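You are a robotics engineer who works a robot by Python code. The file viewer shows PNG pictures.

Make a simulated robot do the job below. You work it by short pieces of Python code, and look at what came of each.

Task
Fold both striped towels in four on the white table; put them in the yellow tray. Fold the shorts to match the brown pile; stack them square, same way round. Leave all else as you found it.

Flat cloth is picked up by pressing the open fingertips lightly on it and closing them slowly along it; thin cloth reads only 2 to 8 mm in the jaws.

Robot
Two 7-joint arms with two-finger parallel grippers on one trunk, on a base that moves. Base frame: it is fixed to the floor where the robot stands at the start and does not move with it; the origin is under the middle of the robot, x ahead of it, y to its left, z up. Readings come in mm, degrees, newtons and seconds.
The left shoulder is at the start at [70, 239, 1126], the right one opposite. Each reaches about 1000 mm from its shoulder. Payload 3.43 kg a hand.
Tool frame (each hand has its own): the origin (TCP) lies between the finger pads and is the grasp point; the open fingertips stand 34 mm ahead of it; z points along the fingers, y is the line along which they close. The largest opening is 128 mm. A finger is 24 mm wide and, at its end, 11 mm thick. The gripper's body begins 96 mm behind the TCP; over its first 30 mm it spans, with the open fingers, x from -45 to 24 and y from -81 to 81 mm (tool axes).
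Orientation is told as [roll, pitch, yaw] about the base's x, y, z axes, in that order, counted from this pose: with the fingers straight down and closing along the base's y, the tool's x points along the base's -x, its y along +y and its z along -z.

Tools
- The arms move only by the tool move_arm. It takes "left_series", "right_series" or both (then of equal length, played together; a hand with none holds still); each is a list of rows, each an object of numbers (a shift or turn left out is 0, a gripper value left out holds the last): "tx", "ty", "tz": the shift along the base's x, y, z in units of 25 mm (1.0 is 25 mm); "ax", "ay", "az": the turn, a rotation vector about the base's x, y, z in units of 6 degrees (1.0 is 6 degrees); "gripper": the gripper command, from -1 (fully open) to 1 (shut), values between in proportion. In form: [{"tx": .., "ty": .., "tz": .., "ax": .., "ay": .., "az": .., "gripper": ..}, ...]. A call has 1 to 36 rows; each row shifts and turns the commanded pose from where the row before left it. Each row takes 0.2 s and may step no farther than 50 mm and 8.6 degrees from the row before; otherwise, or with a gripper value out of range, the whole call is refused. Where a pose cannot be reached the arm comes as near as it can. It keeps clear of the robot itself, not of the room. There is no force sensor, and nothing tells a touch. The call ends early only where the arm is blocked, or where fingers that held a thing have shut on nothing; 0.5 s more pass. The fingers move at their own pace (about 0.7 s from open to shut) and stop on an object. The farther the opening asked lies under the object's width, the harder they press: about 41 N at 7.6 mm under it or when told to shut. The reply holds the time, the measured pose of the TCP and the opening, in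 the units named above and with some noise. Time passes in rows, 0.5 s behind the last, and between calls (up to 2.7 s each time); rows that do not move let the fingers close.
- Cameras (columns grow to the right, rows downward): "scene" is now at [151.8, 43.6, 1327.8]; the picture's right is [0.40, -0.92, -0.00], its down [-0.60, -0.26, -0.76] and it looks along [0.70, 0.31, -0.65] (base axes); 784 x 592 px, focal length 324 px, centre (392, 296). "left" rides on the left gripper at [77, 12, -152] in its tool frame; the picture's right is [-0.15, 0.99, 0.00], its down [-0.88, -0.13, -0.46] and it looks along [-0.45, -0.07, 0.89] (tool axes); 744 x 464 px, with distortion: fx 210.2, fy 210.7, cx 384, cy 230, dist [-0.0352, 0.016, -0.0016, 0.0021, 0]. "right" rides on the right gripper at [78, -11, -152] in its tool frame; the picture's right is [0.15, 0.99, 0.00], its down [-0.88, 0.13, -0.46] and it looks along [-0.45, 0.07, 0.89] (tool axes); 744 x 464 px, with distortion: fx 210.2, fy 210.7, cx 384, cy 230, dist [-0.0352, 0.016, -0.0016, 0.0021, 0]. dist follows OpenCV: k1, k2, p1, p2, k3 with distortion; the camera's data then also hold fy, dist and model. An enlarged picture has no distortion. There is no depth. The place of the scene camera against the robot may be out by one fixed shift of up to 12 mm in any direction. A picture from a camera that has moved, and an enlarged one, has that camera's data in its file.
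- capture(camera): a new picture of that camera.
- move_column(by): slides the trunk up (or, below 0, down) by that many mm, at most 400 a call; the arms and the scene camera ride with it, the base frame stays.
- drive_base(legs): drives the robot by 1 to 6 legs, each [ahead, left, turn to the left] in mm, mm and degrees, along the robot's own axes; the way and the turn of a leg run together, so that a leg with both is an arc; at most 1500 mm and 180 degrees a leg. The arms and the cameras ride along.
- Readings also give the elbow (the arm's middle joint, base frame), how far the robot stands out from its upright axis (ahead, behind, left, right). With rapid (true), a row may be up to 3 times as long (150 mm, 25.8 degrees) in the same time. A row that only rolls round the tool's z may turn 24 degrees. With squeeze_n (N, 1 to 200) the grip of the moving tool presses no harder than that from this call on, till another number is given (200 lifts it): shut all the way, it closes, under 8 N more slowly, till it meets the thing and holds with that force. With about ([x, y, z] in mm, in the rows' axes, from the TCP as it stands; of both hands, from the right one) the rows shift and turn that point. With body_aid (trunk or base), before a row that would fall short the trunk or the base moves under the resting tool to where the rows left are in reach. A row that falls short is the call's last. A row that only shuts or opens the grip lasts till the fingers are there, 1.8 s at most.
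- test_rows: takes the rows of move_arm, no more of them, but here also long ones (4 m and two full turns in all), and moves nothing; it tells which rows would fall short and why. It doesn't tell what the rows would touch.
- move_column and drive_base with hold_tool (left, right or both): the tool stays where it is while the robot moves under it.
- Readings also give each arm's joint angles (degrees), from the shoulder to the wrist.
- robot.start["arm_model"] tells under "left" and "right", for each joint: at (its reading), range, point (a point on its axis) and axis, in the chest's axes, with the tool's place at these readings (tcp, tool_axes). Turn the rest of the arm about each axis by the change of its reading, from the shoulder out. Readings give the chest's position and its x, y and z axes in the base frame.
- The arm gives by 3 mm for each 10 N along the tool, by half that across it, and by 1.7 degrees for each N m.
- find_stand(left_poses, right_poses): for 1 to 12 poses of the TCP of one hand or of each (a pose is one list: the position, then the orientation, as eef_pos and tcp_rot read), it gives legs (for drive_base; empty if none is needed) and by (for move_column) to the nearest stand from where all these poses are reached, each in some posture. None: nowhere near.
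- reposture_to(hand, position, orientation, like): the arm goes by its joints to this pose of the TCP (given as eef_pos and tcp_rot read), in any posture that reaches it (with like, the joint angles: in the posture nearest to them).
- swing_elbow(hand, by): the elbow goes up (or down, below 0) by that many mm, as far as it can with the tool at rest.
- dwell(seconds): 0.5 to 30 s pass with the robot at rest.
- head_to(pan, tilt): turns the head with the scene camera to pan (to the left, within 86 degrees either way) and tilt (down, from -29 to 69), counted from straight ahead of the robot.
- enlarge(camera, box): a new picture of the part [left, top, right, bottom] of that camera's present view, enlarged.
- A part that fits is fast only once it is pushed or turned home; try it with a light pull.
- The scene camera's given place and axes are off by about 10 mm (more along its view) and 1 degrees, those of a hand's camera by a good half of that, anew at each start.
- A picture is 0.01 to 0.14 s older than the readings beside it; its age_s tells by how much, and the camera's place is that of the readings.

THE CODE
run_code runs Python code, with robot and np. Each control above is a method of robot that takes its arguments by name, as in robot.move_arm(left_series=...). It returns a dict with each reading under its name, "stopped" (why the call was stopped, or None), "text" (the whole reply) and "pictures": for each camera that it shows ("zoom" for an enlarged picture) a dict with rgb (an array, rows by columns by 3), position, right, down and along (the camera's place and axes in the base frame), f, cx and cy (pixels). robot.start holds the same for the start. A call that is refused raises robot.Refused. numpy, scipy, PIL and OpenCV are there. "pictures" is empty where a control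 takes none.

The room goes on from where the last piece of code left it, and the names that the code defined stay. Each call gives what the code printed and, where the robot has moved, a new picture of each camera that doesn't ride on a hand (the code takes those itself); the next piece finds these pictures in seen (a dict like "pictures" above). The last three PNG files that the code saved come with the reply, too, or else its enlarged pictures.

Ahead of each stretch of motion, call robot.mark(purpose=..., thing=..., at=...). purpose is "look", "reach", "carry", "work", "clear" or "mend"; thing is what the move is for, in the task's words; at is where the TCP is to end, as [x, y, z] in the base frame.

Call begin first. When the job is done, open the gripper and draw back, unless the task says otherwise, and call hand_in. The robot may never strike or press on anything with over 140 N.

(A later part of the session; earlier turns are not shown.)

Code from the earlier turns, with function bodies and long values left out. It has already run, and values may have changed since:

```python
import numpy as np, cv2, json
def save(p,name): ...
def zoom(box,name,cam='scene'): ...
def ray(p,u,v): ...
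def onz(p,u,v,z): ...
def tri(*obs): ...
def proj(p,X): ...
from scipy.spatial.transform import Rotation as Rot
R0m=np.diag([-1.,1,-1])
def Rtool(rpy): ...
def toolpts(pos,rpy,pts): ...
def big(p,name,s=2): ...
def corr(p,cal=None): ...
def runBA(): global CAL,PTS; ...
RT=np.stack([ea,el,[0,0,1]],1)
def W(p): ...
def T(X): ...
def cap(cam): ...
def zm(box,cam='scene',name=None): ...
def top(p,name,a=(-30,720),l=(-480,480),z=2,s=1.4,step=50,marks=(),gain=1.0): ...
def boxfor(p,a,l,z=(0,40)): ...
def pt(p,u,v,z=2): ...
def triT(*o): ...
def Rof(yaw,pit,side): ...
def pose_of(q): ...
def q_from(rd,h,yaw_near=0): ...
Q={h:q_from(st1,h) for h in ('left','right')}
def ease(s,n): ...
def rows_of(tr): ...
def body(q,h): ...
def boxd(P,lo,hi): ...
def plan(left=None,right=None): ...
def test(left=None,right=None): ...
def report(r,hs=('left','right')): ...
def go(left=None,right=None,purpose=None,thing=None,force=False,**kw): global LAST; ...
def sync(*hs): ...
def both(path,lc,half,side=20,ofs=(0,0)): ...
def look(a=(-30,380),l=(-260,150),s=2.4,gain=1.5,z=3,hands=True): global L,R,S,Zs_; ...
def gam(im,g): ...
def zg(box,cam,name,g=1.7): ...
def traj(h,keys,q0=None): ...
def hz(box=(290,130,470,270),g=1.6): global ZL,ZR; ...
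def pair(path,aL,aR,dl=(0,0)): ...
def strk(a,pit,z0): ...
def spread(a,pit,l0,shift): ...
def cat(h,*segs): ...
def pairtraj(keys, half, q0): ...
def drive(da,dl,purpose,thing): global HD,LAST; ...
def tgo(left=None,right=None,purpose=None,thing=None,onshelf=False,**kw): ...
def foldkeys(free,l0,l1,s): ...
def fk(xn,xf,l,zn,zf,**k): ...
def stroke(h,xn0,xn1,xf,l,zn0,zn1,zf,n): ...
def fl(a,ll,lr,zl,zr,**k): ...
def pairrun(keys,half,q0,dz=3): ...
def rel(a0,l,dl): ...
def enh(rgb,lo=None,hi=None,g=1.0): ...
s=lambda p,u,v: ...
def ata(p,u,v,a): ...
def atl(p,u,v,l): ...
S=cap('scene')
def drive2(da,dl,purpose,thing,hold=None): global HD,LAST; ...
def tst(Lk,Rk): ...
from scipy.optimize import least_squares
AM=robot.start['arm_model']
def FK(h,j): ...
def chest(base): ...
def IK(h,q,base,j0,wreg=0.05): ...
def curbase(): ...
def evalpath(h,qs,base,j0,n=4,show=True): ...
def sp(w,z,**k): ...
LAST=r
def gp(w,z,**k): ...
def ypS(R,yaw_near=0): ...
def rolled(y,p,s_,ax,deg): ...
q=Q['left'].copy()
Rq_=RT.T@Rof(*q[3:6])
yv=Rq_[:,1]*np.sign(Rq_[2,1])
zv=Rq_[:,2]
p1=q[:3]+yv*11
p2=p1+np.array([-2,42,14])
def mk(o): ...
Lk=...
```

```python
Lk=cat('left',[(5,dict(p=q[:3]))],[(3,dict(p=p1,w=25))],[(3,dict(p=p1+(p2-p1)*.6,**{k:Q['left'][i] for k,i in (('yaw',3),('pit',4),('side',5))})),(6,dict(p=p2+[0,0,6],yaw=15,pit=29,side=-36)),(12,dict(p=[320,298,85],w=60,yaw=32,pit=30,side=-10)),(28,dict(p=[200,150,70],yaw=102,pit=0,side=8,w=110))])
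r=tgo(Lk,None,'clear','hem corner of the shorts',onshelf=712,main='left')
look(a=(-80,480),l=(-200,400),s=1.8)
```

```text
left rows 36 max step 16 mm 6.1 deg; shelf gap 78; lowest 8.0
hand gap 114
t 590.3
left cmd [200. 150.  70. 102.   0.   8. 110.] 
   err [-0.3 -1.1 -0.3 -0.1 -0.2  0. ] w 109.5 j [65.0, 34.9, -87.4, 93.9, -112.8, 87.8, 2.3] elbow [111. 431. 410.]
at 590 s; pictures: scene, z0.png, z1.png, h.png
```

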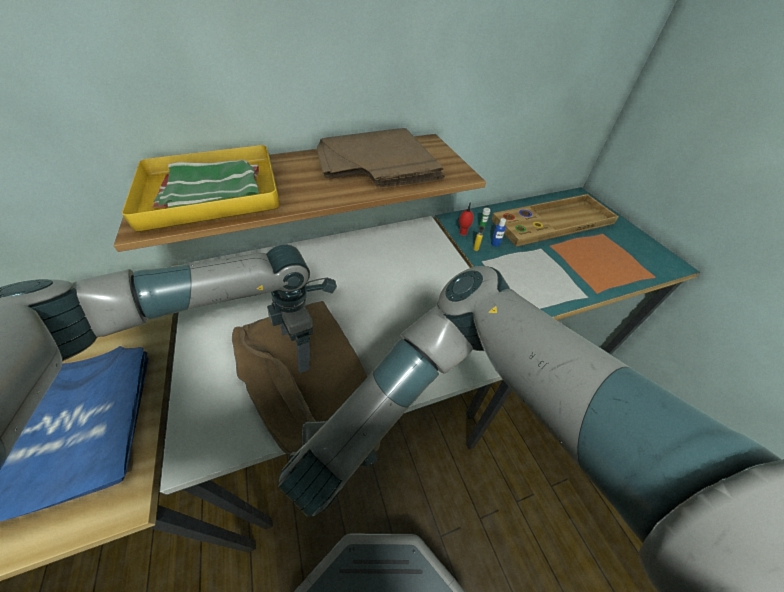

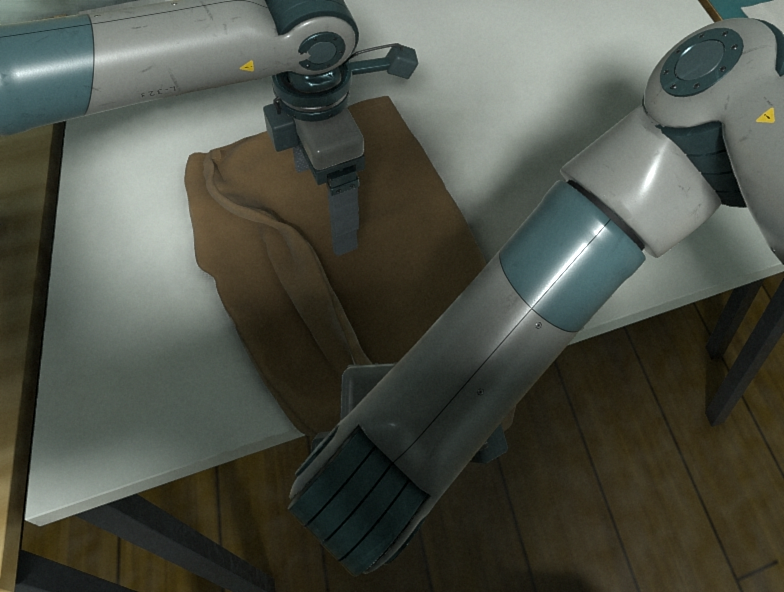

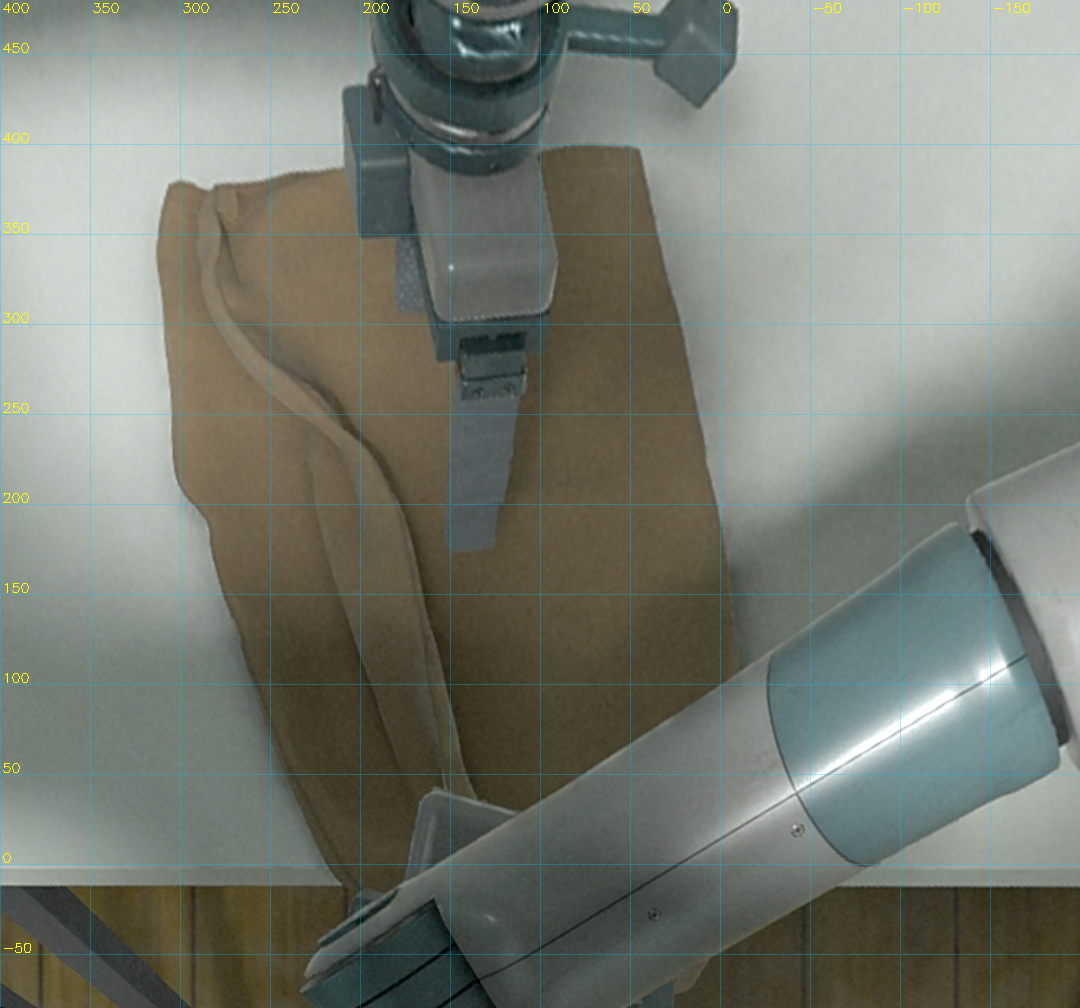

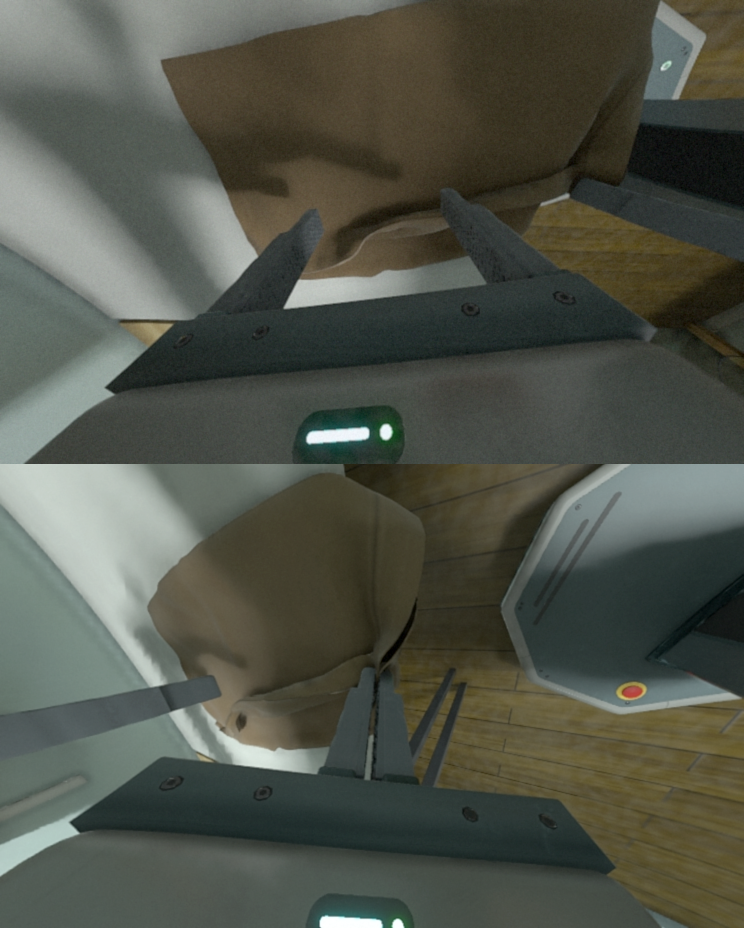

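```python
Lk=[(6,dict(p=[150,128,20],yaw=104,side=10,w=100)),(9,dict(p=[146,142,11.5])),(22,dict(p=[128,250,10.5],yaw=106,side=4))]
r=tgo(Lk,None,'work','side edge of the shorts',onshelf=712,main='left')
look(a=(-80,480),l=(-200,400),s=1.8)
```

```text
left rows 22 max step 19 mm 0.8 deg; shelf gap 104; lowest 6.6
hand gap 48
t 595.4
left cmd [128.  250.   10.5 106.    0.    4.  100. ] 
   err [-0.2 -1.2 -0.  -0.3 -0.   0.1] w 99.4 j [56.2, 49.6, -90.4, 108.5, -120.8, 77.1, 9.4] elbow [ 59. 541. 396.]
at 595 s; pictures: scene, z0.png, z1.png, h.png
```

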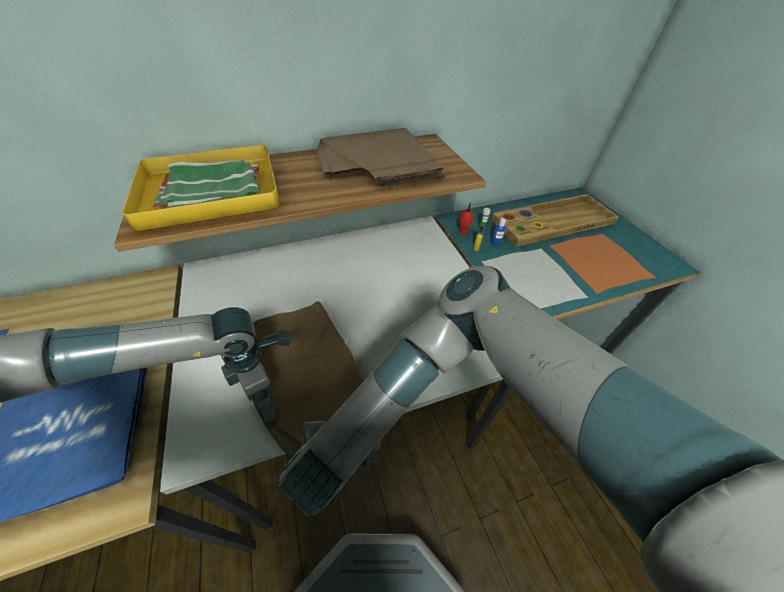

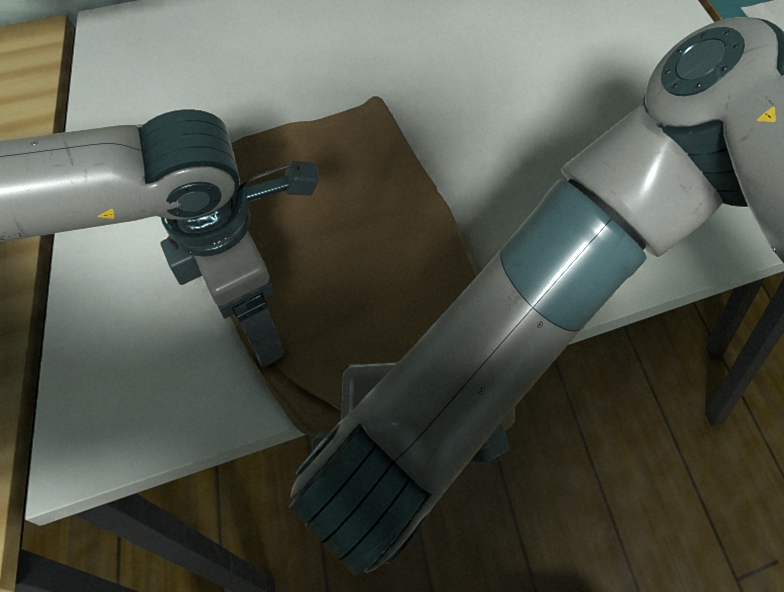

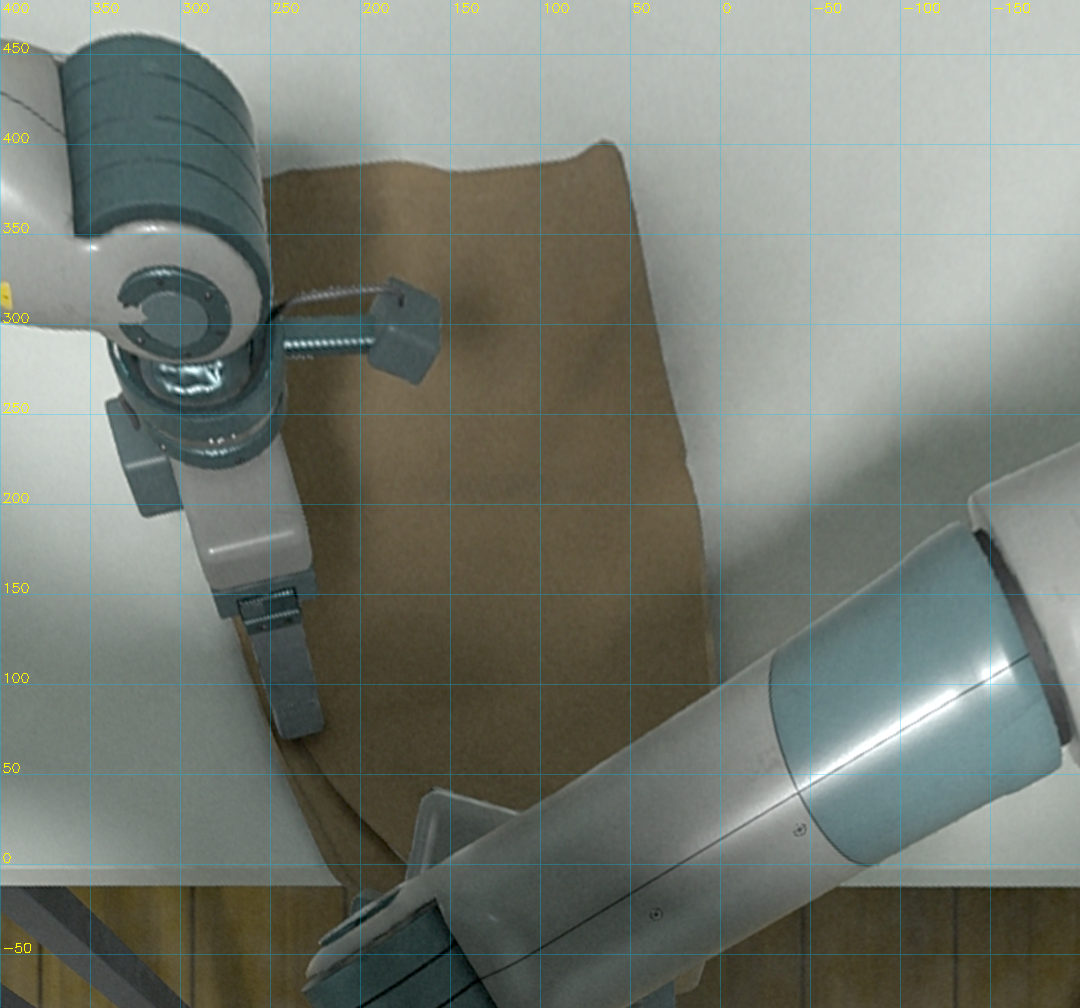

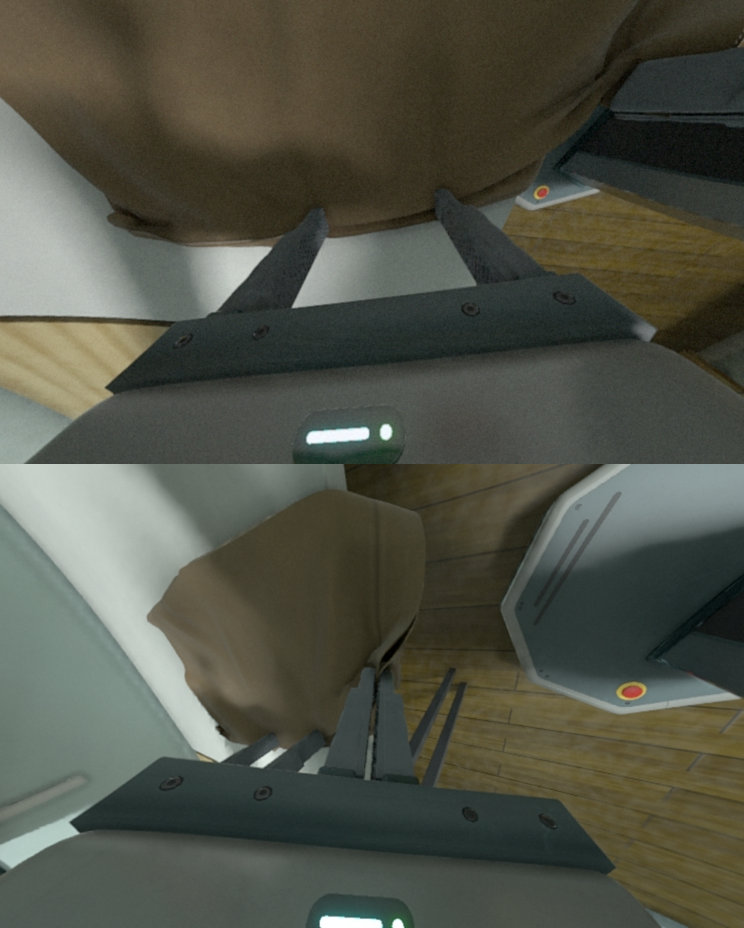

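```python
ZL=zg([90,170,230,260],'left','a.png',1.7)
ZR=zg([180,220,300,300],'right','b.png',1.7)
ZL2=zg([480,20,680,220],'left','c.png',1.8)
```

```text
at 595 s; pictures: a.png, b.png, c.png
```

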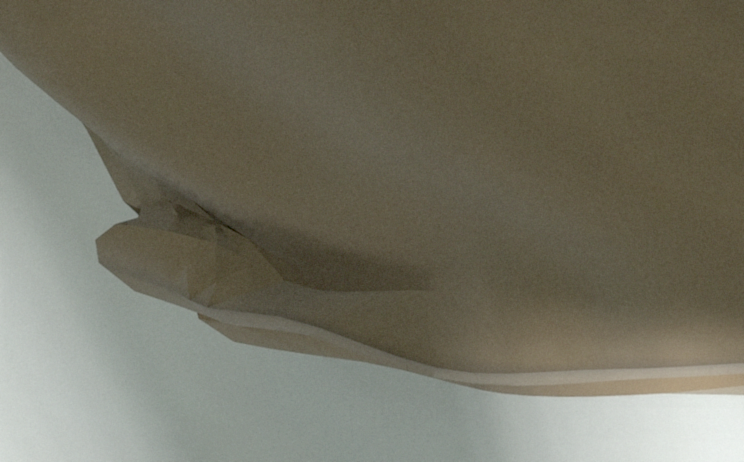

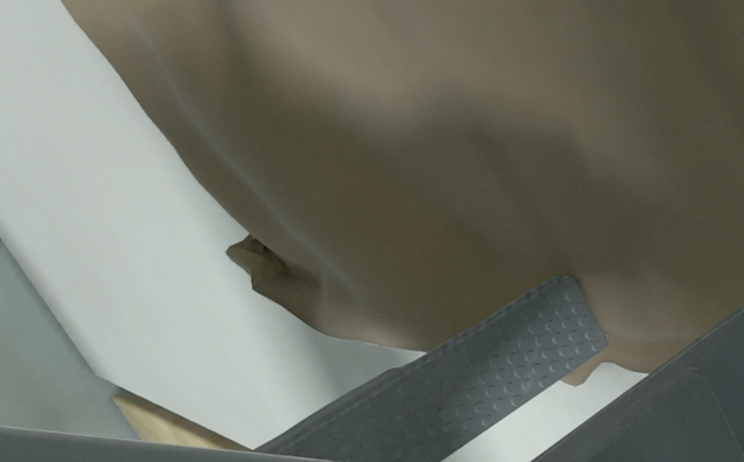

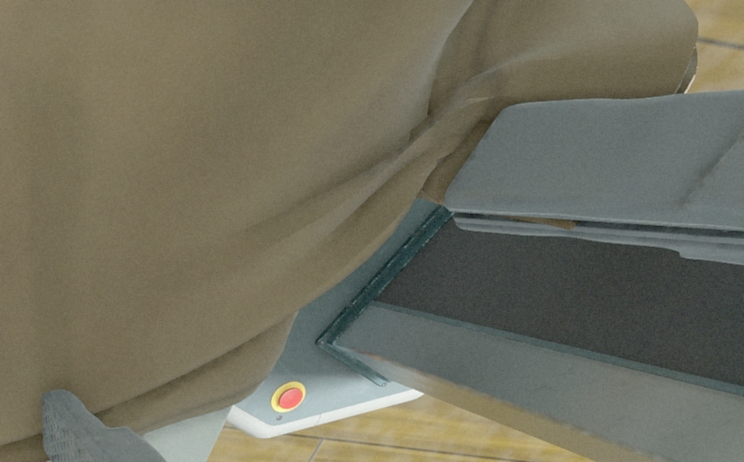

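```python
Lk=[(3,dict(d=[2,0,22])),(19,dict(p=[335,225,55],yaw=0,pit=20,side=0,w=60))]
r=tgo(Lk,None,'reach','hem corner of the shorts',onshelf=712,main='left')
look(a=(-80,480),l=(-200,400),s=1.8)
ZL=zg([230,100,470,250],'left','a.png',1.7)
```

```text
left rows 19 max step 22 mm 6.2 deg; shelf gap 74; lowest 8.5
hand gap 55
t 599.9
left cmd [335. 225.  55.   0.  20.   0.  60.] 
   err [ 0.3 -1.  -0.2 -0.1  0.1 -0.1] w 59.5 j [74.8, 44.4, -106.7, 90.6, -125.1, 58.3, -98.3] elbow [109. 494. 470.]
at 600 s; pictures: scene, z1.png, h.png, a.png
```

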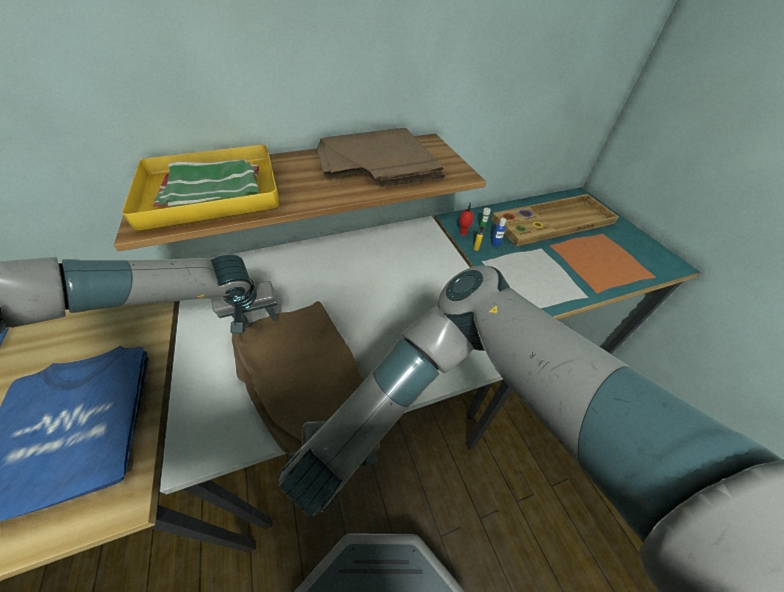

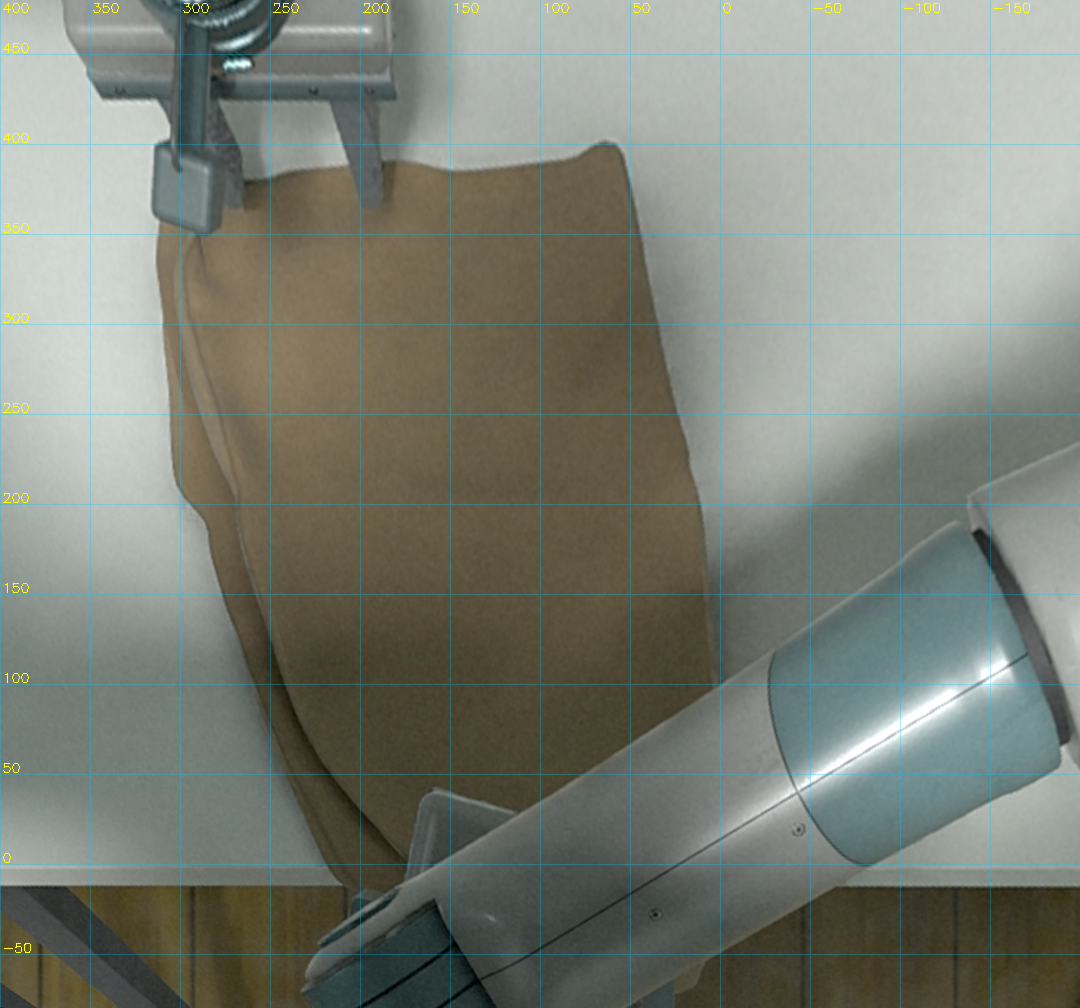

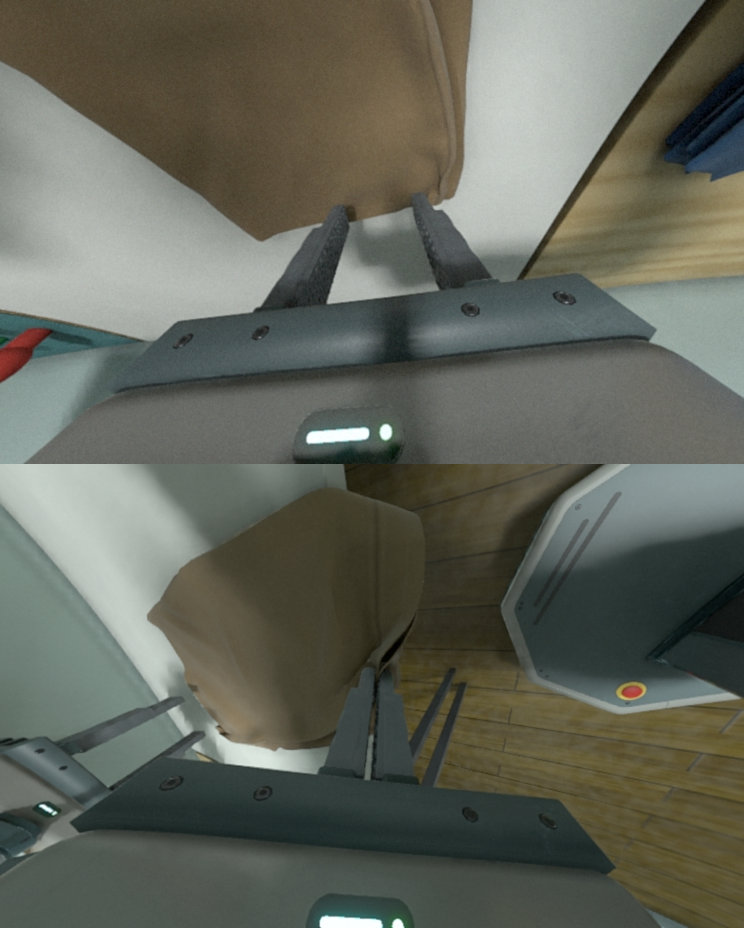

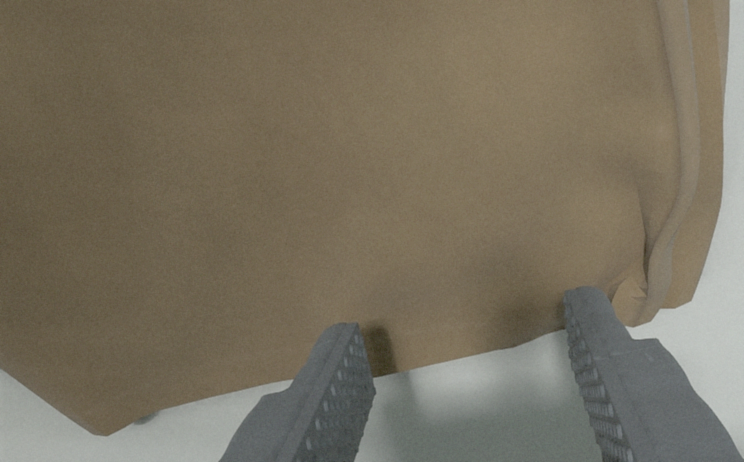

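```python
Lk=cat('left',[(5,fl(356,248,200,20,19,pit=20)),(8,fl(357,248,200,10.3,9.3,pit=20))],[(9,fl(357,290,200,10.3,9.3,pit=20))],[(2,fl(357,290,200,8.3,8.3,pit=20))],[(10,fl(389,291,201,8.3,8.3,pit=20))])
Rk=cat('right',[(19,{})],[(10,dict(p=[-8,160,18],yaw=80))])
tst(Lk,Rk)
```

```text
left rows 29 max step 11 mm 0.3 deg; shelf gap 37; lowest 4.2
right rows 29 max step 3 mm 0.5 deg; shelf gap 390; lowest 8.0
hand gap 172
True every row is in reach
at 600 s; pictures: scene
```

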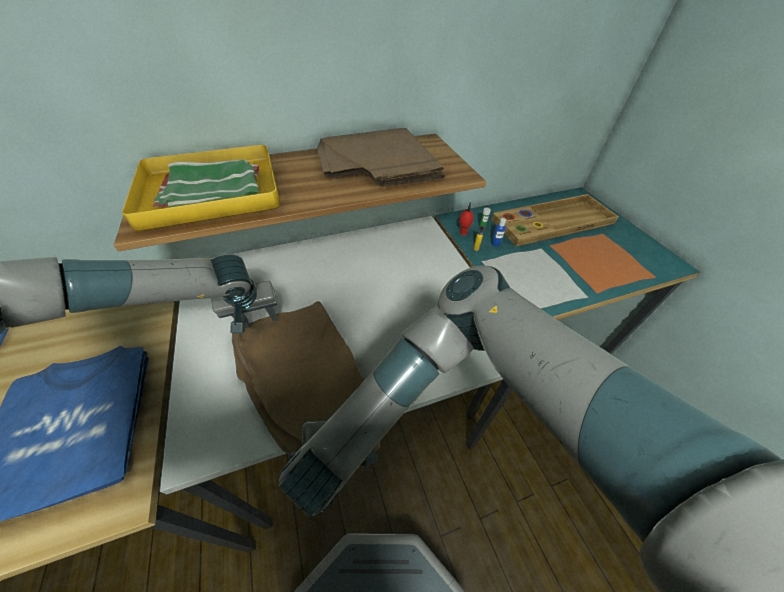

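```python
Rk=cat('right',[(19,{})],[(10,dict(p=[-3,159,19],yaw=80))])
r=tgo(Lk,Rk,'work','hem corner of the shorts',onshelf=712,main='left')
look(a=(-80,480),l=(-200,400),s=1.8)
ZL=zg([230,100,470,250],'left','a.png',1.7)
```

```text
left rows 29 max step 11 mm 0.3 deg; shelf gap 37; lowest 4.2
right rows 29 max step 4 mm 0.5 deg; shelf gap 385; lowest 8.0
hand gap 172
t 606.8
left cmd [389.  246.    8.3   0.   20.    0.   90. ] 
   err [-0.3 -1.8  0.7 -0.2  0.   0. ] w 90.3 j [71.0, 40.4, -106.1, 74.0, -119.8, 50.1, -109.5] elbow [112. 467. 444.]
right cmd [ -3. 159.  19.  80.  26.   0.   0.] 
   err [ 0.9 -1.  -0.3 -0.2  0.1  0.1] w 3.1 j [71.6, -12.3, -127.4, 106.8, -144.4, 77.2, -139.9] elbow [ -40. -132.  416.]
at 607 s; pictures: scene, z1.png, h.png, a.png
```

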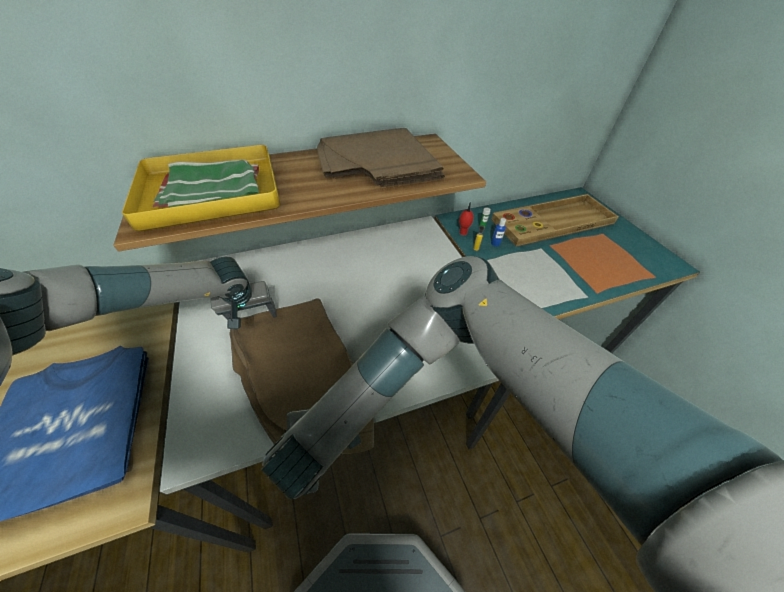

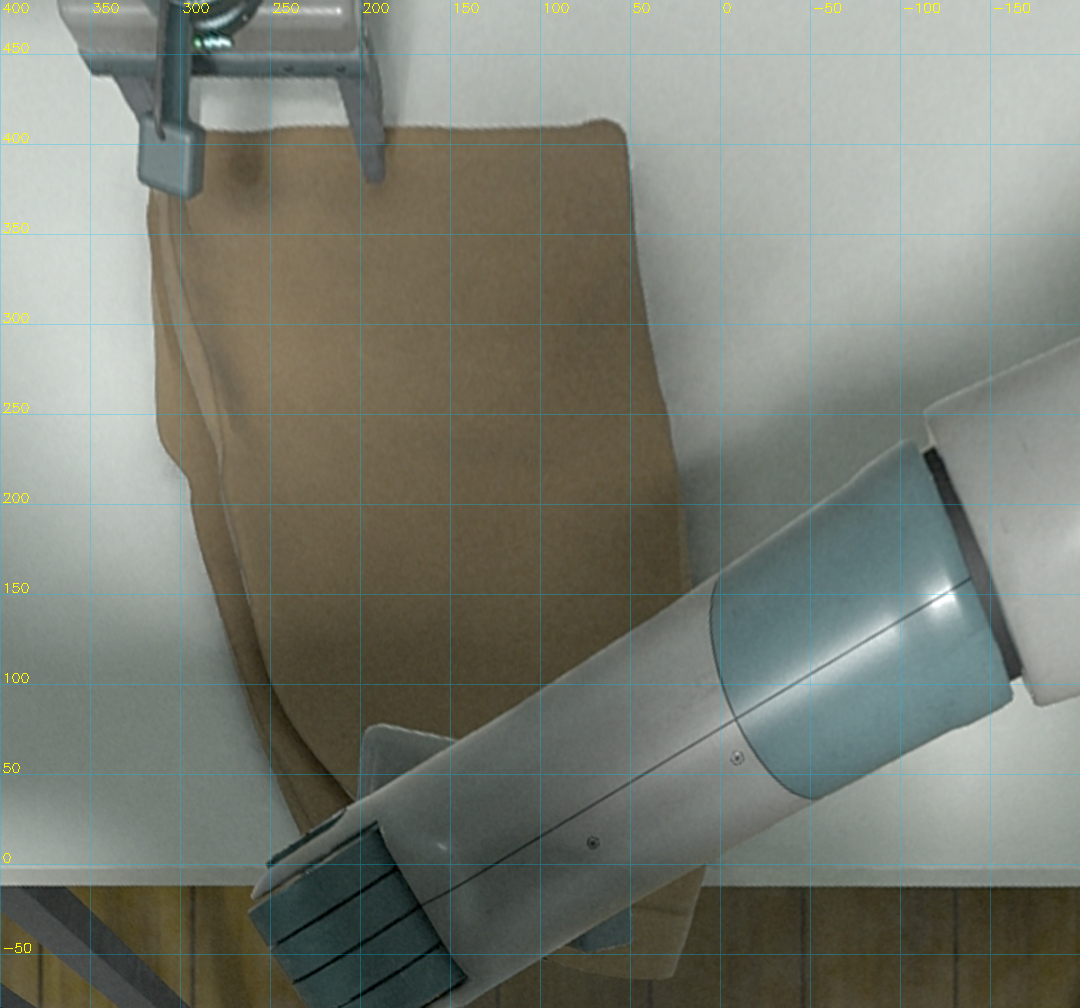

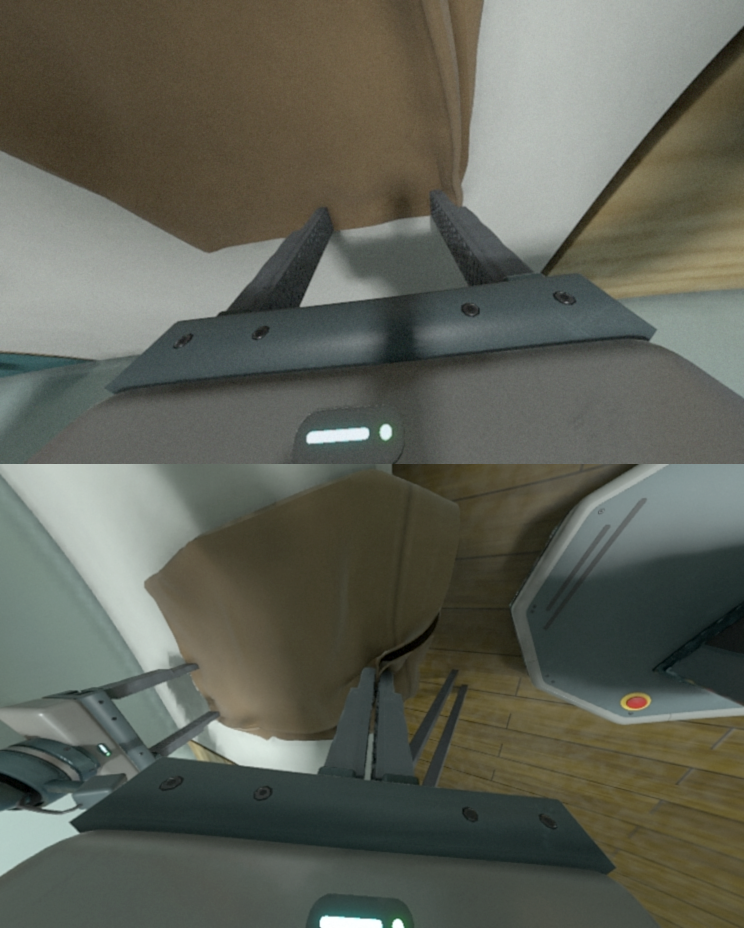

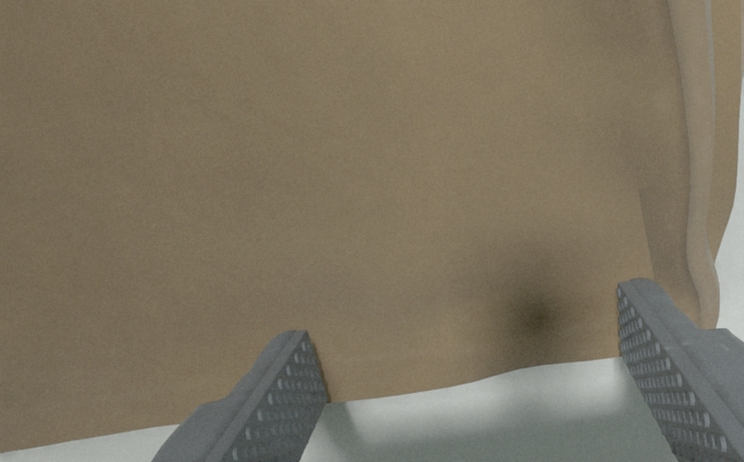

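```python
ZR=zg([300,0,520,290],'right','a.png',1.9)
Z1=zg(boxfor(S,(-90,60),(-20,240),z=(-50,10)),'scene','b.png',1.7)
ZR2=zg([300,130,460,290],'right','c.png',2.0)
```

```text
at 607 s; pictures: a.png, b.png, c.png
```

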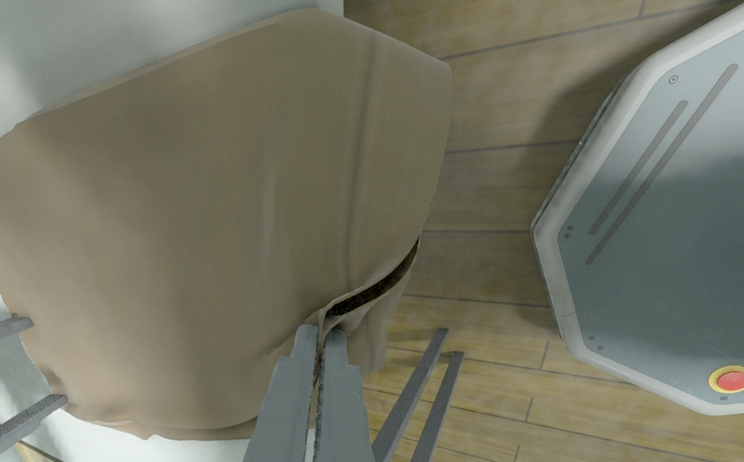

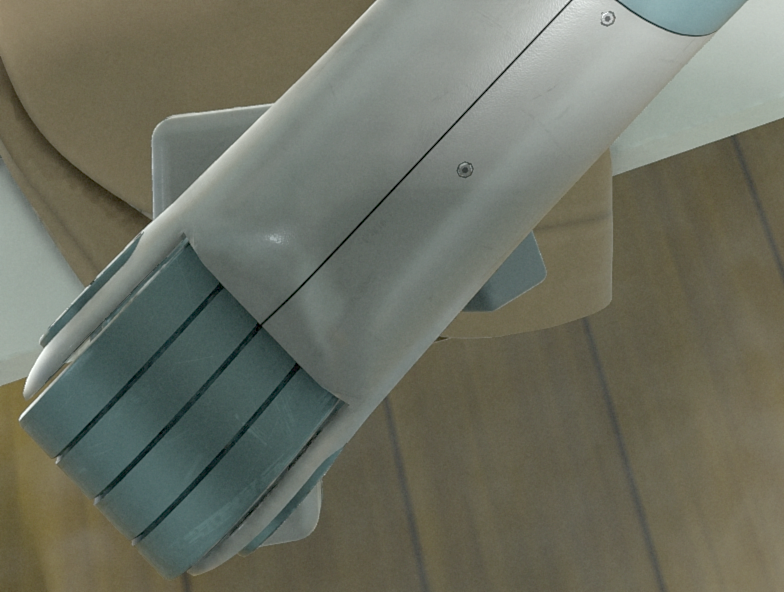

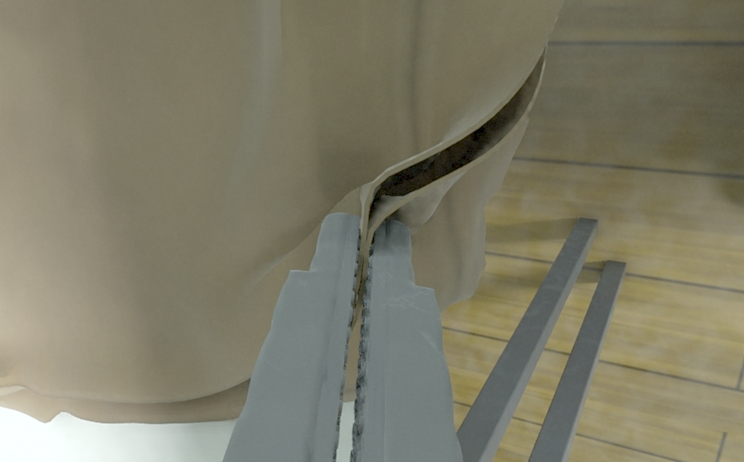

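```python
print('fold corner',triT((ZR,451,66),(Z1,611,301)))
print('band line end',triT((ZR,376,33),(Z1,611,220)))
print('split',triT((ZR,420,238),(Z1,440,340)))
for z in (-10,-25,-40): print(z,'lower corner',pt(ZR2,478,295,z),pt(ZR2,484,200,z))
print(T(ZR['position']))
```

```text
fold corner (array([-47. ,  23.2, -50.8]), [1.5, 1.5])
band line end (array([-20.1,  14.4, -21.4]), [1.5, 1.5])
split (array([-54.2,  98.3,  10.2]), [1.4, 1.4])
-10 lower corner [-31.4 181.9 -10. ] [-32.2 146.4 -10. ]
-25 lower corner [-26.6 190.1 -25. ] [-27.5 151.7 -25. ]
-40 lower corner [-21.8 198.4 -40. ] [-22.8 157.1 -40. ]
[-89.44634998  81.00012095 173.21635526]
at 607 s; pictures: none, as the robot has not moved
```

```python
def ori(yaw,pitch,splay,head=0):
    R_=RT@Rot.from_euler('z',head,degrees=True).as_matrix()@Rot.from_rotvec(np.radians([0,-pitch,0])).as_matrix()@Rot.from_rotvec(np.radians([splay,0,0])).as_matrix()@Rot.from_euler('z',yaw,degrees=True).as_matrix()@R0m
    return ypS(R_,yaw)
def qq(p,yaw,pitch,splay,w=0):
    o=ori(yaw,pitch,splay); return [*p,o['yaw'],o['pit'],o['side'],w]
for h,yaw,sp_,l1,l2 in [('right',90,15,40,-305),('right',-90,22,40,-305),('left',90,-20,170,-175)]:
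  for b0 in [(-620,100,0,565),(-620,100,0,400)]:
    print(h,yaw,b0)
    o=evalpath(h,[Q[h],qq([-90,l1,10],yaw,50,sp_),qq([-5,l1,3],yaw,70,sp_),qq([60,l1,300],yaw,75,sp_),qq([60,l1,850-700+b0[3]],yaw,85,sp_)],b0,LAST[h+'_joint angles'])
    b1=(-170,-245,0,700)
    evalpath(h,[qq([510,l2,850],yaw,85,sp_),qq([690,l2,640],yaw,75,sp_),qq([490,l2,365],yaw,68,sp_),qq([400,l2,390],yaw,68,sp_)],b1,o[-1][0])
```

```text
right 90 (-620, 100, 0, 565)
   r [ -3 159  19  80  26   0] [  77    1 -123   86 -133   62 -152] 0.0 0.0
   r [-90  40  10  97  49  17] [  80    5 -144  112 -161   76 -128] 14.1 17.6
   r [ -5  40   3 101  68  19] [  75    0 -144   96 -161   82 -129] 21.6 27.8
   r [ 60  40 300 102  73  20] [ 110    5 -144  122 -161   83 -124] 13.3 15.2
   r [ 60  40 715 104  82  22] [ 128   35 -105  127 -149   69 -169] 0.0 0.0
   r [ 510 -305  850  104   82   22] [ 128   35 -105  127 -149   69 -169] 0.0 0.0
   r [ 690 -305  640  102   73   20] [ 105   28 -111   98 -161   49 -169] 0.5 0.8
   r [ 490 -305  365  100   66   19] [ 103    5 -144  120 -161   79 -125] 12.8 15.1
   r [ 400 -305  390  100   66   19] [ 103    1 -144  135 -161   97 -117] 13.4 12.7
right 90 (-620, 100, 0, 400)
   r [ -3 159  19  80  26   0] [  90    6 -112  100 -121   73 -156] 0.0 0.0
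   r [-90  40  10  97  49  17] [  99    6 -144  134 -161   81 -120] 8.1 9.3
   r [ -5  40   3 101  68  19] [  93    2 -144  119 -161   91 -123] 17.7 19.2
   r [ 60  40 300 102  73  20] [ 102   34 -106  131 -161   77 -167] 4.4 5.2
   r [ 60  40 550 104  82  22] [ 128   35 -105  127 -149   69 -169] 0.0 0.0
   r [ 510 -305  850  104   82   22] [ 128   35 -105  127 -149   69 -169] 0.0 0.0
   r [ 690 -305  640  102   73   20] [ 105   28 -111   98 -161   49 -169] 0.5 0.8
   r [ 490 -305  365  100   66   19] [ 103    5 -144  120 -161   79 -125] 12.8 15.1
   r [ 400 -305  390  100   66   19] [ 103    1 -144  135 -161   97 -117] 13.4 12.7
right -90 (-620, 100, 0, 565)
   r [ -3 159  19  80  26   0] [  77    1 -123   86 -133   62 -152] 0.0 0.0
   r [-90  40  10 -80  47  25] [ -14  -14    0  112 -161   55 -114] 0.0 0.1
   r [ -5  40   3 -74  66  28] [  -7   -3   -9   93 -143   21 -126] 0.0 0.0
   r [ 60  40 300 -73  70  29] [  10  -20    4  123 -161   65 -119] 1.1 1.3
   r [ 60  40 715 -70  79  32] [  71   16  -29  126 -155   93  -52] 0.0 0.0
   r [ 510 -305  850  -70   79   32] [  71   16  -29  126 -155   93  -53] 0.0 0.0
   r [ 690 -305  640  -73   70   29] [  56   16  -34   97 -157   61  -62] 0.0 0.0
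   r [ 490 -305  365  -75   64   28] [   5  -20    4  120 -161   65 -119] 1.2 1.5
   r [ 400 -305  390  -75   64   28] [  -5  -20    1  136 -161   70 -117] 2.2 2.3
right -90 (-620, 100, 0, 400)
   r [ -3 159  19  80  26   0] [  90    6 -112  100 -121   73 -156] 0.0 0.0
   r [-90  40  10 -80  47  25] [  -4   -2   -9  134 -161   79  -90] 4.6 5.3
   r [ -5  40   3 -74  66  28] [  -6  -18    2  119 -157   53 -123] 0.0 0.0
   r [ 60  40 300 -73  70  29] [  46   26  -38  131 -161   77  -47] 2.5 2.9
   r [ 60  40 550 -70  79  32] [  80   28  -44  126 -150   85  -37] 0.0 0.0
   r [ 510 -305  850  -70   79   32] [  80   28  -44  126 -150   85  -37] 0.0 0.0
   r [ 690 -305  640  -73   70   29] [  65   26  -51   97 -155   55  -45] 0.0 0.0
   r [ 490 -305  365  -75   64   28] [   5  -20    4  120 -161   65 -119] 1.2 1.5
   r [ 400 -305  390  -75   64   28] [  -5  -20    1  136 -161   70 -117] 2.2 2.3
left 90 (-620, 100, 0, 565)
   l [389 246   8   0  20   0] [  66   -1  -88   10 -107   29 -161] 91.0 19.2
   l [-90 170  10  81  48 -23] [ -14  -20    6  113 -161   57 -122] 0.2 0.2
   l [ -5 170   3  76  66 -26] [  -8   -8   -2   94 -139   25 -136] 0.0 0.0
   l [ 60 170 300  75  71 -27] [   9  -20    5  123 -161   64 -119] 1.8 2.1
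   l [ 60 170 715  72  80 -29] [  73   20  -32  127 -155   93  -48] 0.0 0.0
   l [ 510 -175  850   72   80  -29] [  73   20  -32  127 -155   93  -48] 0.0 0.0
   l [ 690 -175  640   75   71  -27] [  58   19  -37   98 -158   61  -57] 0.0 0.0
   l [ 490 -175  365   76   65  -25] [   5  -20    5  121 -161   64 -119] 1.9 2.3
   l [ 400 -175  390   76   65  -25] [  -5  -20    2  136 -161   70 -117] 2.8 3.0
left 90 (-620, 100, 0, 400)
   l [389 246   8   0  20   0] [  77   -2  -84   10 -105   44 -165] 49.6 15.4
   l [-90 170  10  81  48 -23] [  51    8  -26    5  -71  101 -169] 167.3 74.8
   l [ -5 170   3  76  66 -26] [  -6  -19    3  120 -158   52 -123] 0.0 0.0
   l [ 60 170 300  75  71 -27] [  49   30  -42  132 -161   78  -42] 3.0 3.6
   l [ 60 170 550  72  80 -29] [  83   31  -48  127 -150   84  -33] 0.0 0.0
   l [ 510 -175  850   72   80  -29] [  83   31  -48  127 -150   84  -33] 0.0 0.0
   l [ 690 -175  640   75   71  -27] [  68   28  -55   98 -157   55  -40] 0.0 0.0
   l [ 490 -175  365   76   65  -25] [   5  -20    5  121 -161   64 -119] 1.9 2.3
   l [ 400 -175  390   76   65  -25] [  -5  -20    2  136 -161   70 -117] 2.8 3.0
at 607 s; pictures: none, as the robot has not moved
```

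```python
for h,yaw,sp_,l1,l2,j0 in [('right',-90,24,40,-305,[50,30,-80,110,-140,60,-20]),('left',90,-24,170,-175,[50,30,-80,110,-140,60,-20])][:1]:
  for b0 in [(-650,100,0,300),(-720,100,0,300),(-680,100,0,200)]:
    print(h,yaw,b0)
    o=evalpath(h,[qq([-90,l1,10],yaw,55,sp_),qq([-5,l1,3],yaw,62,sp_),qq([60,l1,150],yaw,62,sp_)],b0,j0)
  for b1 in [(-200,-245,0,700),(-260,-245,0,700)]:
    print(b1)
    evalpath(h,[qq([510,l2,850],yaw,75,sp_),qq([690,l2,640],yaw,70,sp_),qq([490,l2,365],yaw,55,sp_),qq([420,l2,385],yaw,55,sp_)],b1,o[-1][0])
  b1=(-260,-245,0,560); print(b1)
  evalpath(h,[qq([690,l2,640],yaw,70,sp_),qq([490,l2,365],yaw,62,sp_),qq([420,l2,385],yaw,62,sp_)],b1,o[-1][0])
```

```text
right -90 (-650, 100, 0, 300)
   r [-90  40  10 -77  51  28] [  17   20  -29  139 -161   84  -56] 2.4 2.7
   r [ -5  40   3 -75  58  29] [  13    3  -13  126 -161   74  -85] 2.0 2.5
   r [ 60  40 150 -75  58  29] [  41   16  -27  122 -156   84  -58] 0.0 0.0
right -90 (-720, 100, 0, 300)
   r [-90  40  10 -77  51  28] [  28   26  -39  129 -161   76  -47] 0.1 0.1
   r [ -5  40   3 -75  58  29] [  24   13  -23  115 -161   65  -71] 0.6 0.8
   r [ 60  40 150 -75  58  29] [  43   10  -21  109 -156   79  -69] 0.0 0.0
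right -90 (-680, 100, 0, 200)
   r [-90  40  10 -77  51  28] [  63   40  -68  140 -153   80  -12] 0.0 0.0
   r [ -5  40   3 -75  58  29] [  61   40  -69  127 -160   67  -18] 0.0 0.0
   r [ 60  40 150 -75  58  29] [  78   36  -64  116 -139   68  -26] 0.0 0.0
(-200, -245, 0, 700)
   r [ 510 -305  850  -71   69   32] [  94   34  -58  117 -134   74  -29] 0.0 0.0
   r [ 690 -305  640  -73   65   31] [  78   29  -66   88 -143   46  -40] 0.0 0.0
   r [ 490 -305  365  -77   51   28] [  37   31  -51  115 -161   61  -38] 0.0 0.0
   r [ 420 -305  385  -77   51   28] [  20   20  -30  128 -161   75  -57] 1.1 1.4
(-260, -245, 0, 700)
   r [ 510 -305  850  -71   69   32] [  93   32  -59  106 -135   67  -35] 0.0 0.0
   r [ 690 -305  640  -73   65   31] [  80   23  -67   73 -136   39  -50] 0.0 0.0
   r [ 490 -305  365  -77   51   28] [  52   34  -67  105 -158   50  -28] 0.0 0.0
   r [ 420 -305  385  -77   51   28] [  44   35  -59  119 -161   61  -30] 0.0 0.0
(-260, -245, 0, 560)
   r [ 690 -305  640  -73   65   31] [  91   20  -62   67 -126   48  -59] 0.0 0.0
   r [ 490 -305  365  -75   58   29] [  60   35  -63  114 -155   60  -28] 0.0 0.0
   r [ 420 -305  385  -75   58   29] [  59   38  -62  127 -156   70  -24] 0.0 0.0
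at 607 s; pictures: none, as the robot has not moved
```

```python
def scan(h,q,base,seeds=((50,30,-80,110,-140,60,-20),(50,30,-80,110,40,-60,160),(50,30,-80,110,40,-60,-160))):
    c,Rc=chest(base); p,R_=pose_of(q); p=Rc.T@(p-c); R_=Rc.T@R_; rg=np.array(AM[h]['range'])
    j=np.array(seeds[0],float); out=[]
    for j3 in (-80,-100,-120,-140,-60,-40,-20,0):
        if j3==-60: j=out[0][1].copy()
        def f(x):
            jj=np.r_[x[:2],j3,x[2:]]; pp,RR,_=FK(h,jj); return np.r_[pp-p,np.degrees(Rot.from_matrix(RR@R_.T).as_rotvec())*3]
        r=least_squares(f,np.r_[j[:2],j[3:]],max_nfev=60); j=np.r_[r.x[:2],j3,r.x[2:]]
        out.append((j3,j.copy(),np.linalg.norm(r.fun),np.minimum(j-rg[:,0],rg[:,1]-j).min(),T(c+Rc@FK(h,j)[2][3])))
    for o in sorted(out,key=lambda o:o[0]): print('   ',o[1].round().astype(int),'err %.0f margin %.0f'%o[2:4],'elbow',o[4].round())
for b0 in [(-700,100,0,250),(-750,100,0,350),(-760,100,0,200)]:
    print(b0); scan('right',qq([-5,40,3],-90,60,24),b0)
```

```text
(-700, 100, 0, 250)
    [ 110   26 -140  121 -182   52   49] err 0 margin -18 elbow [-256. -310.  361.]
    [  96   36 -120  121 -174   52   25] err 0 margin -10 elbow [-272. -370.  273.]
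    [  81   40 -100  121 -168   55    6] err 0 margin -4 elbow [-292. -393.  191.]
    [  65   40  -80  121 -163   59  -11] err 0 margin 1 elbow [-316. -393.  112.]
    [  50   36  -60  121 -160   64  -28] err 0 margin 4 elbow [-344. -369.   32.]
    [  37   26  -40  121 -159   70  -47] err 0 margin 5 elbow [-378. -310.  -50.]
    [  26    9  -20  121 -161   78  -71] err 0 margin 3 elbow [-418. -195. -117.]
    [  22  -15    0  121 -168   86 -100] err 0 margin -4 elbow [-447.  -33. -121.]
(-750, 100, 0, 350)
    [  97   23 -140  105 -192   47   54] err 0 margin -28 elbow [-282. -289.  376.]
    [  85   32 -120  105 -185   44   29] err 0 margin -21 elbow [-310. -345.  301.]
    [  71   36 -100  105 -178   44    8] err 0 margin -14 elbow [-341. -368.  228.]
    [  57   36  -80  105 -171   45  -12] err 0 margin -7 elbow [-375. -368.  158.]
    [  43   32  -60  105 -166   48  -32] err 0 margin -2 elbow [-412. -344.   88.]
    [  31   23  -40  105 -162   53  -54] err 0 margin 2 elbow [-453. -289.   20.]
    [  22    8  -20  105 -161   60  -78] err 0 margin 3 elbow [-493. -191.  -31.]
    [  19  -11    0  105 -163   68 -104] err 0 margin 1 elbow [-515.  -59.  -36.]
(-760, 100, 0, 200)
    [ 115   25 -140  112 -177   40   49] err 0 margin -13 elbow [-325. -300.  350.]
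    [ 103   34 -120  112 -164   43   21] err 0 margin -0 elbow [-329. -357.  267.]
    [  88   38 -100  112 -157   48    1] err 0 margin 7 elbow [-338. -380.  185.]
    [  74   38  -80  112 -153   54  -16] err 0 margin 11 elbow [-351. -380.  106.]
    [  59   34  -60  112 -152   61  -32] err 0 margin 12 elbow [-367. -357.   25.]
    [  46   25  -40  112 -153   70  -49] err 0 margin 11 elbow [-388. -299.  -55.]
    [  37    9  -20  112 -158   79  -71] err 0 margin 6 elbow [-414. -194. -120.]
    [  33  -12    0  112 -167   87  -96] err 0 margin -3 elbow [-437.  -49. -131.]
at 607 s; pictures: none, as the robot has not moved
```

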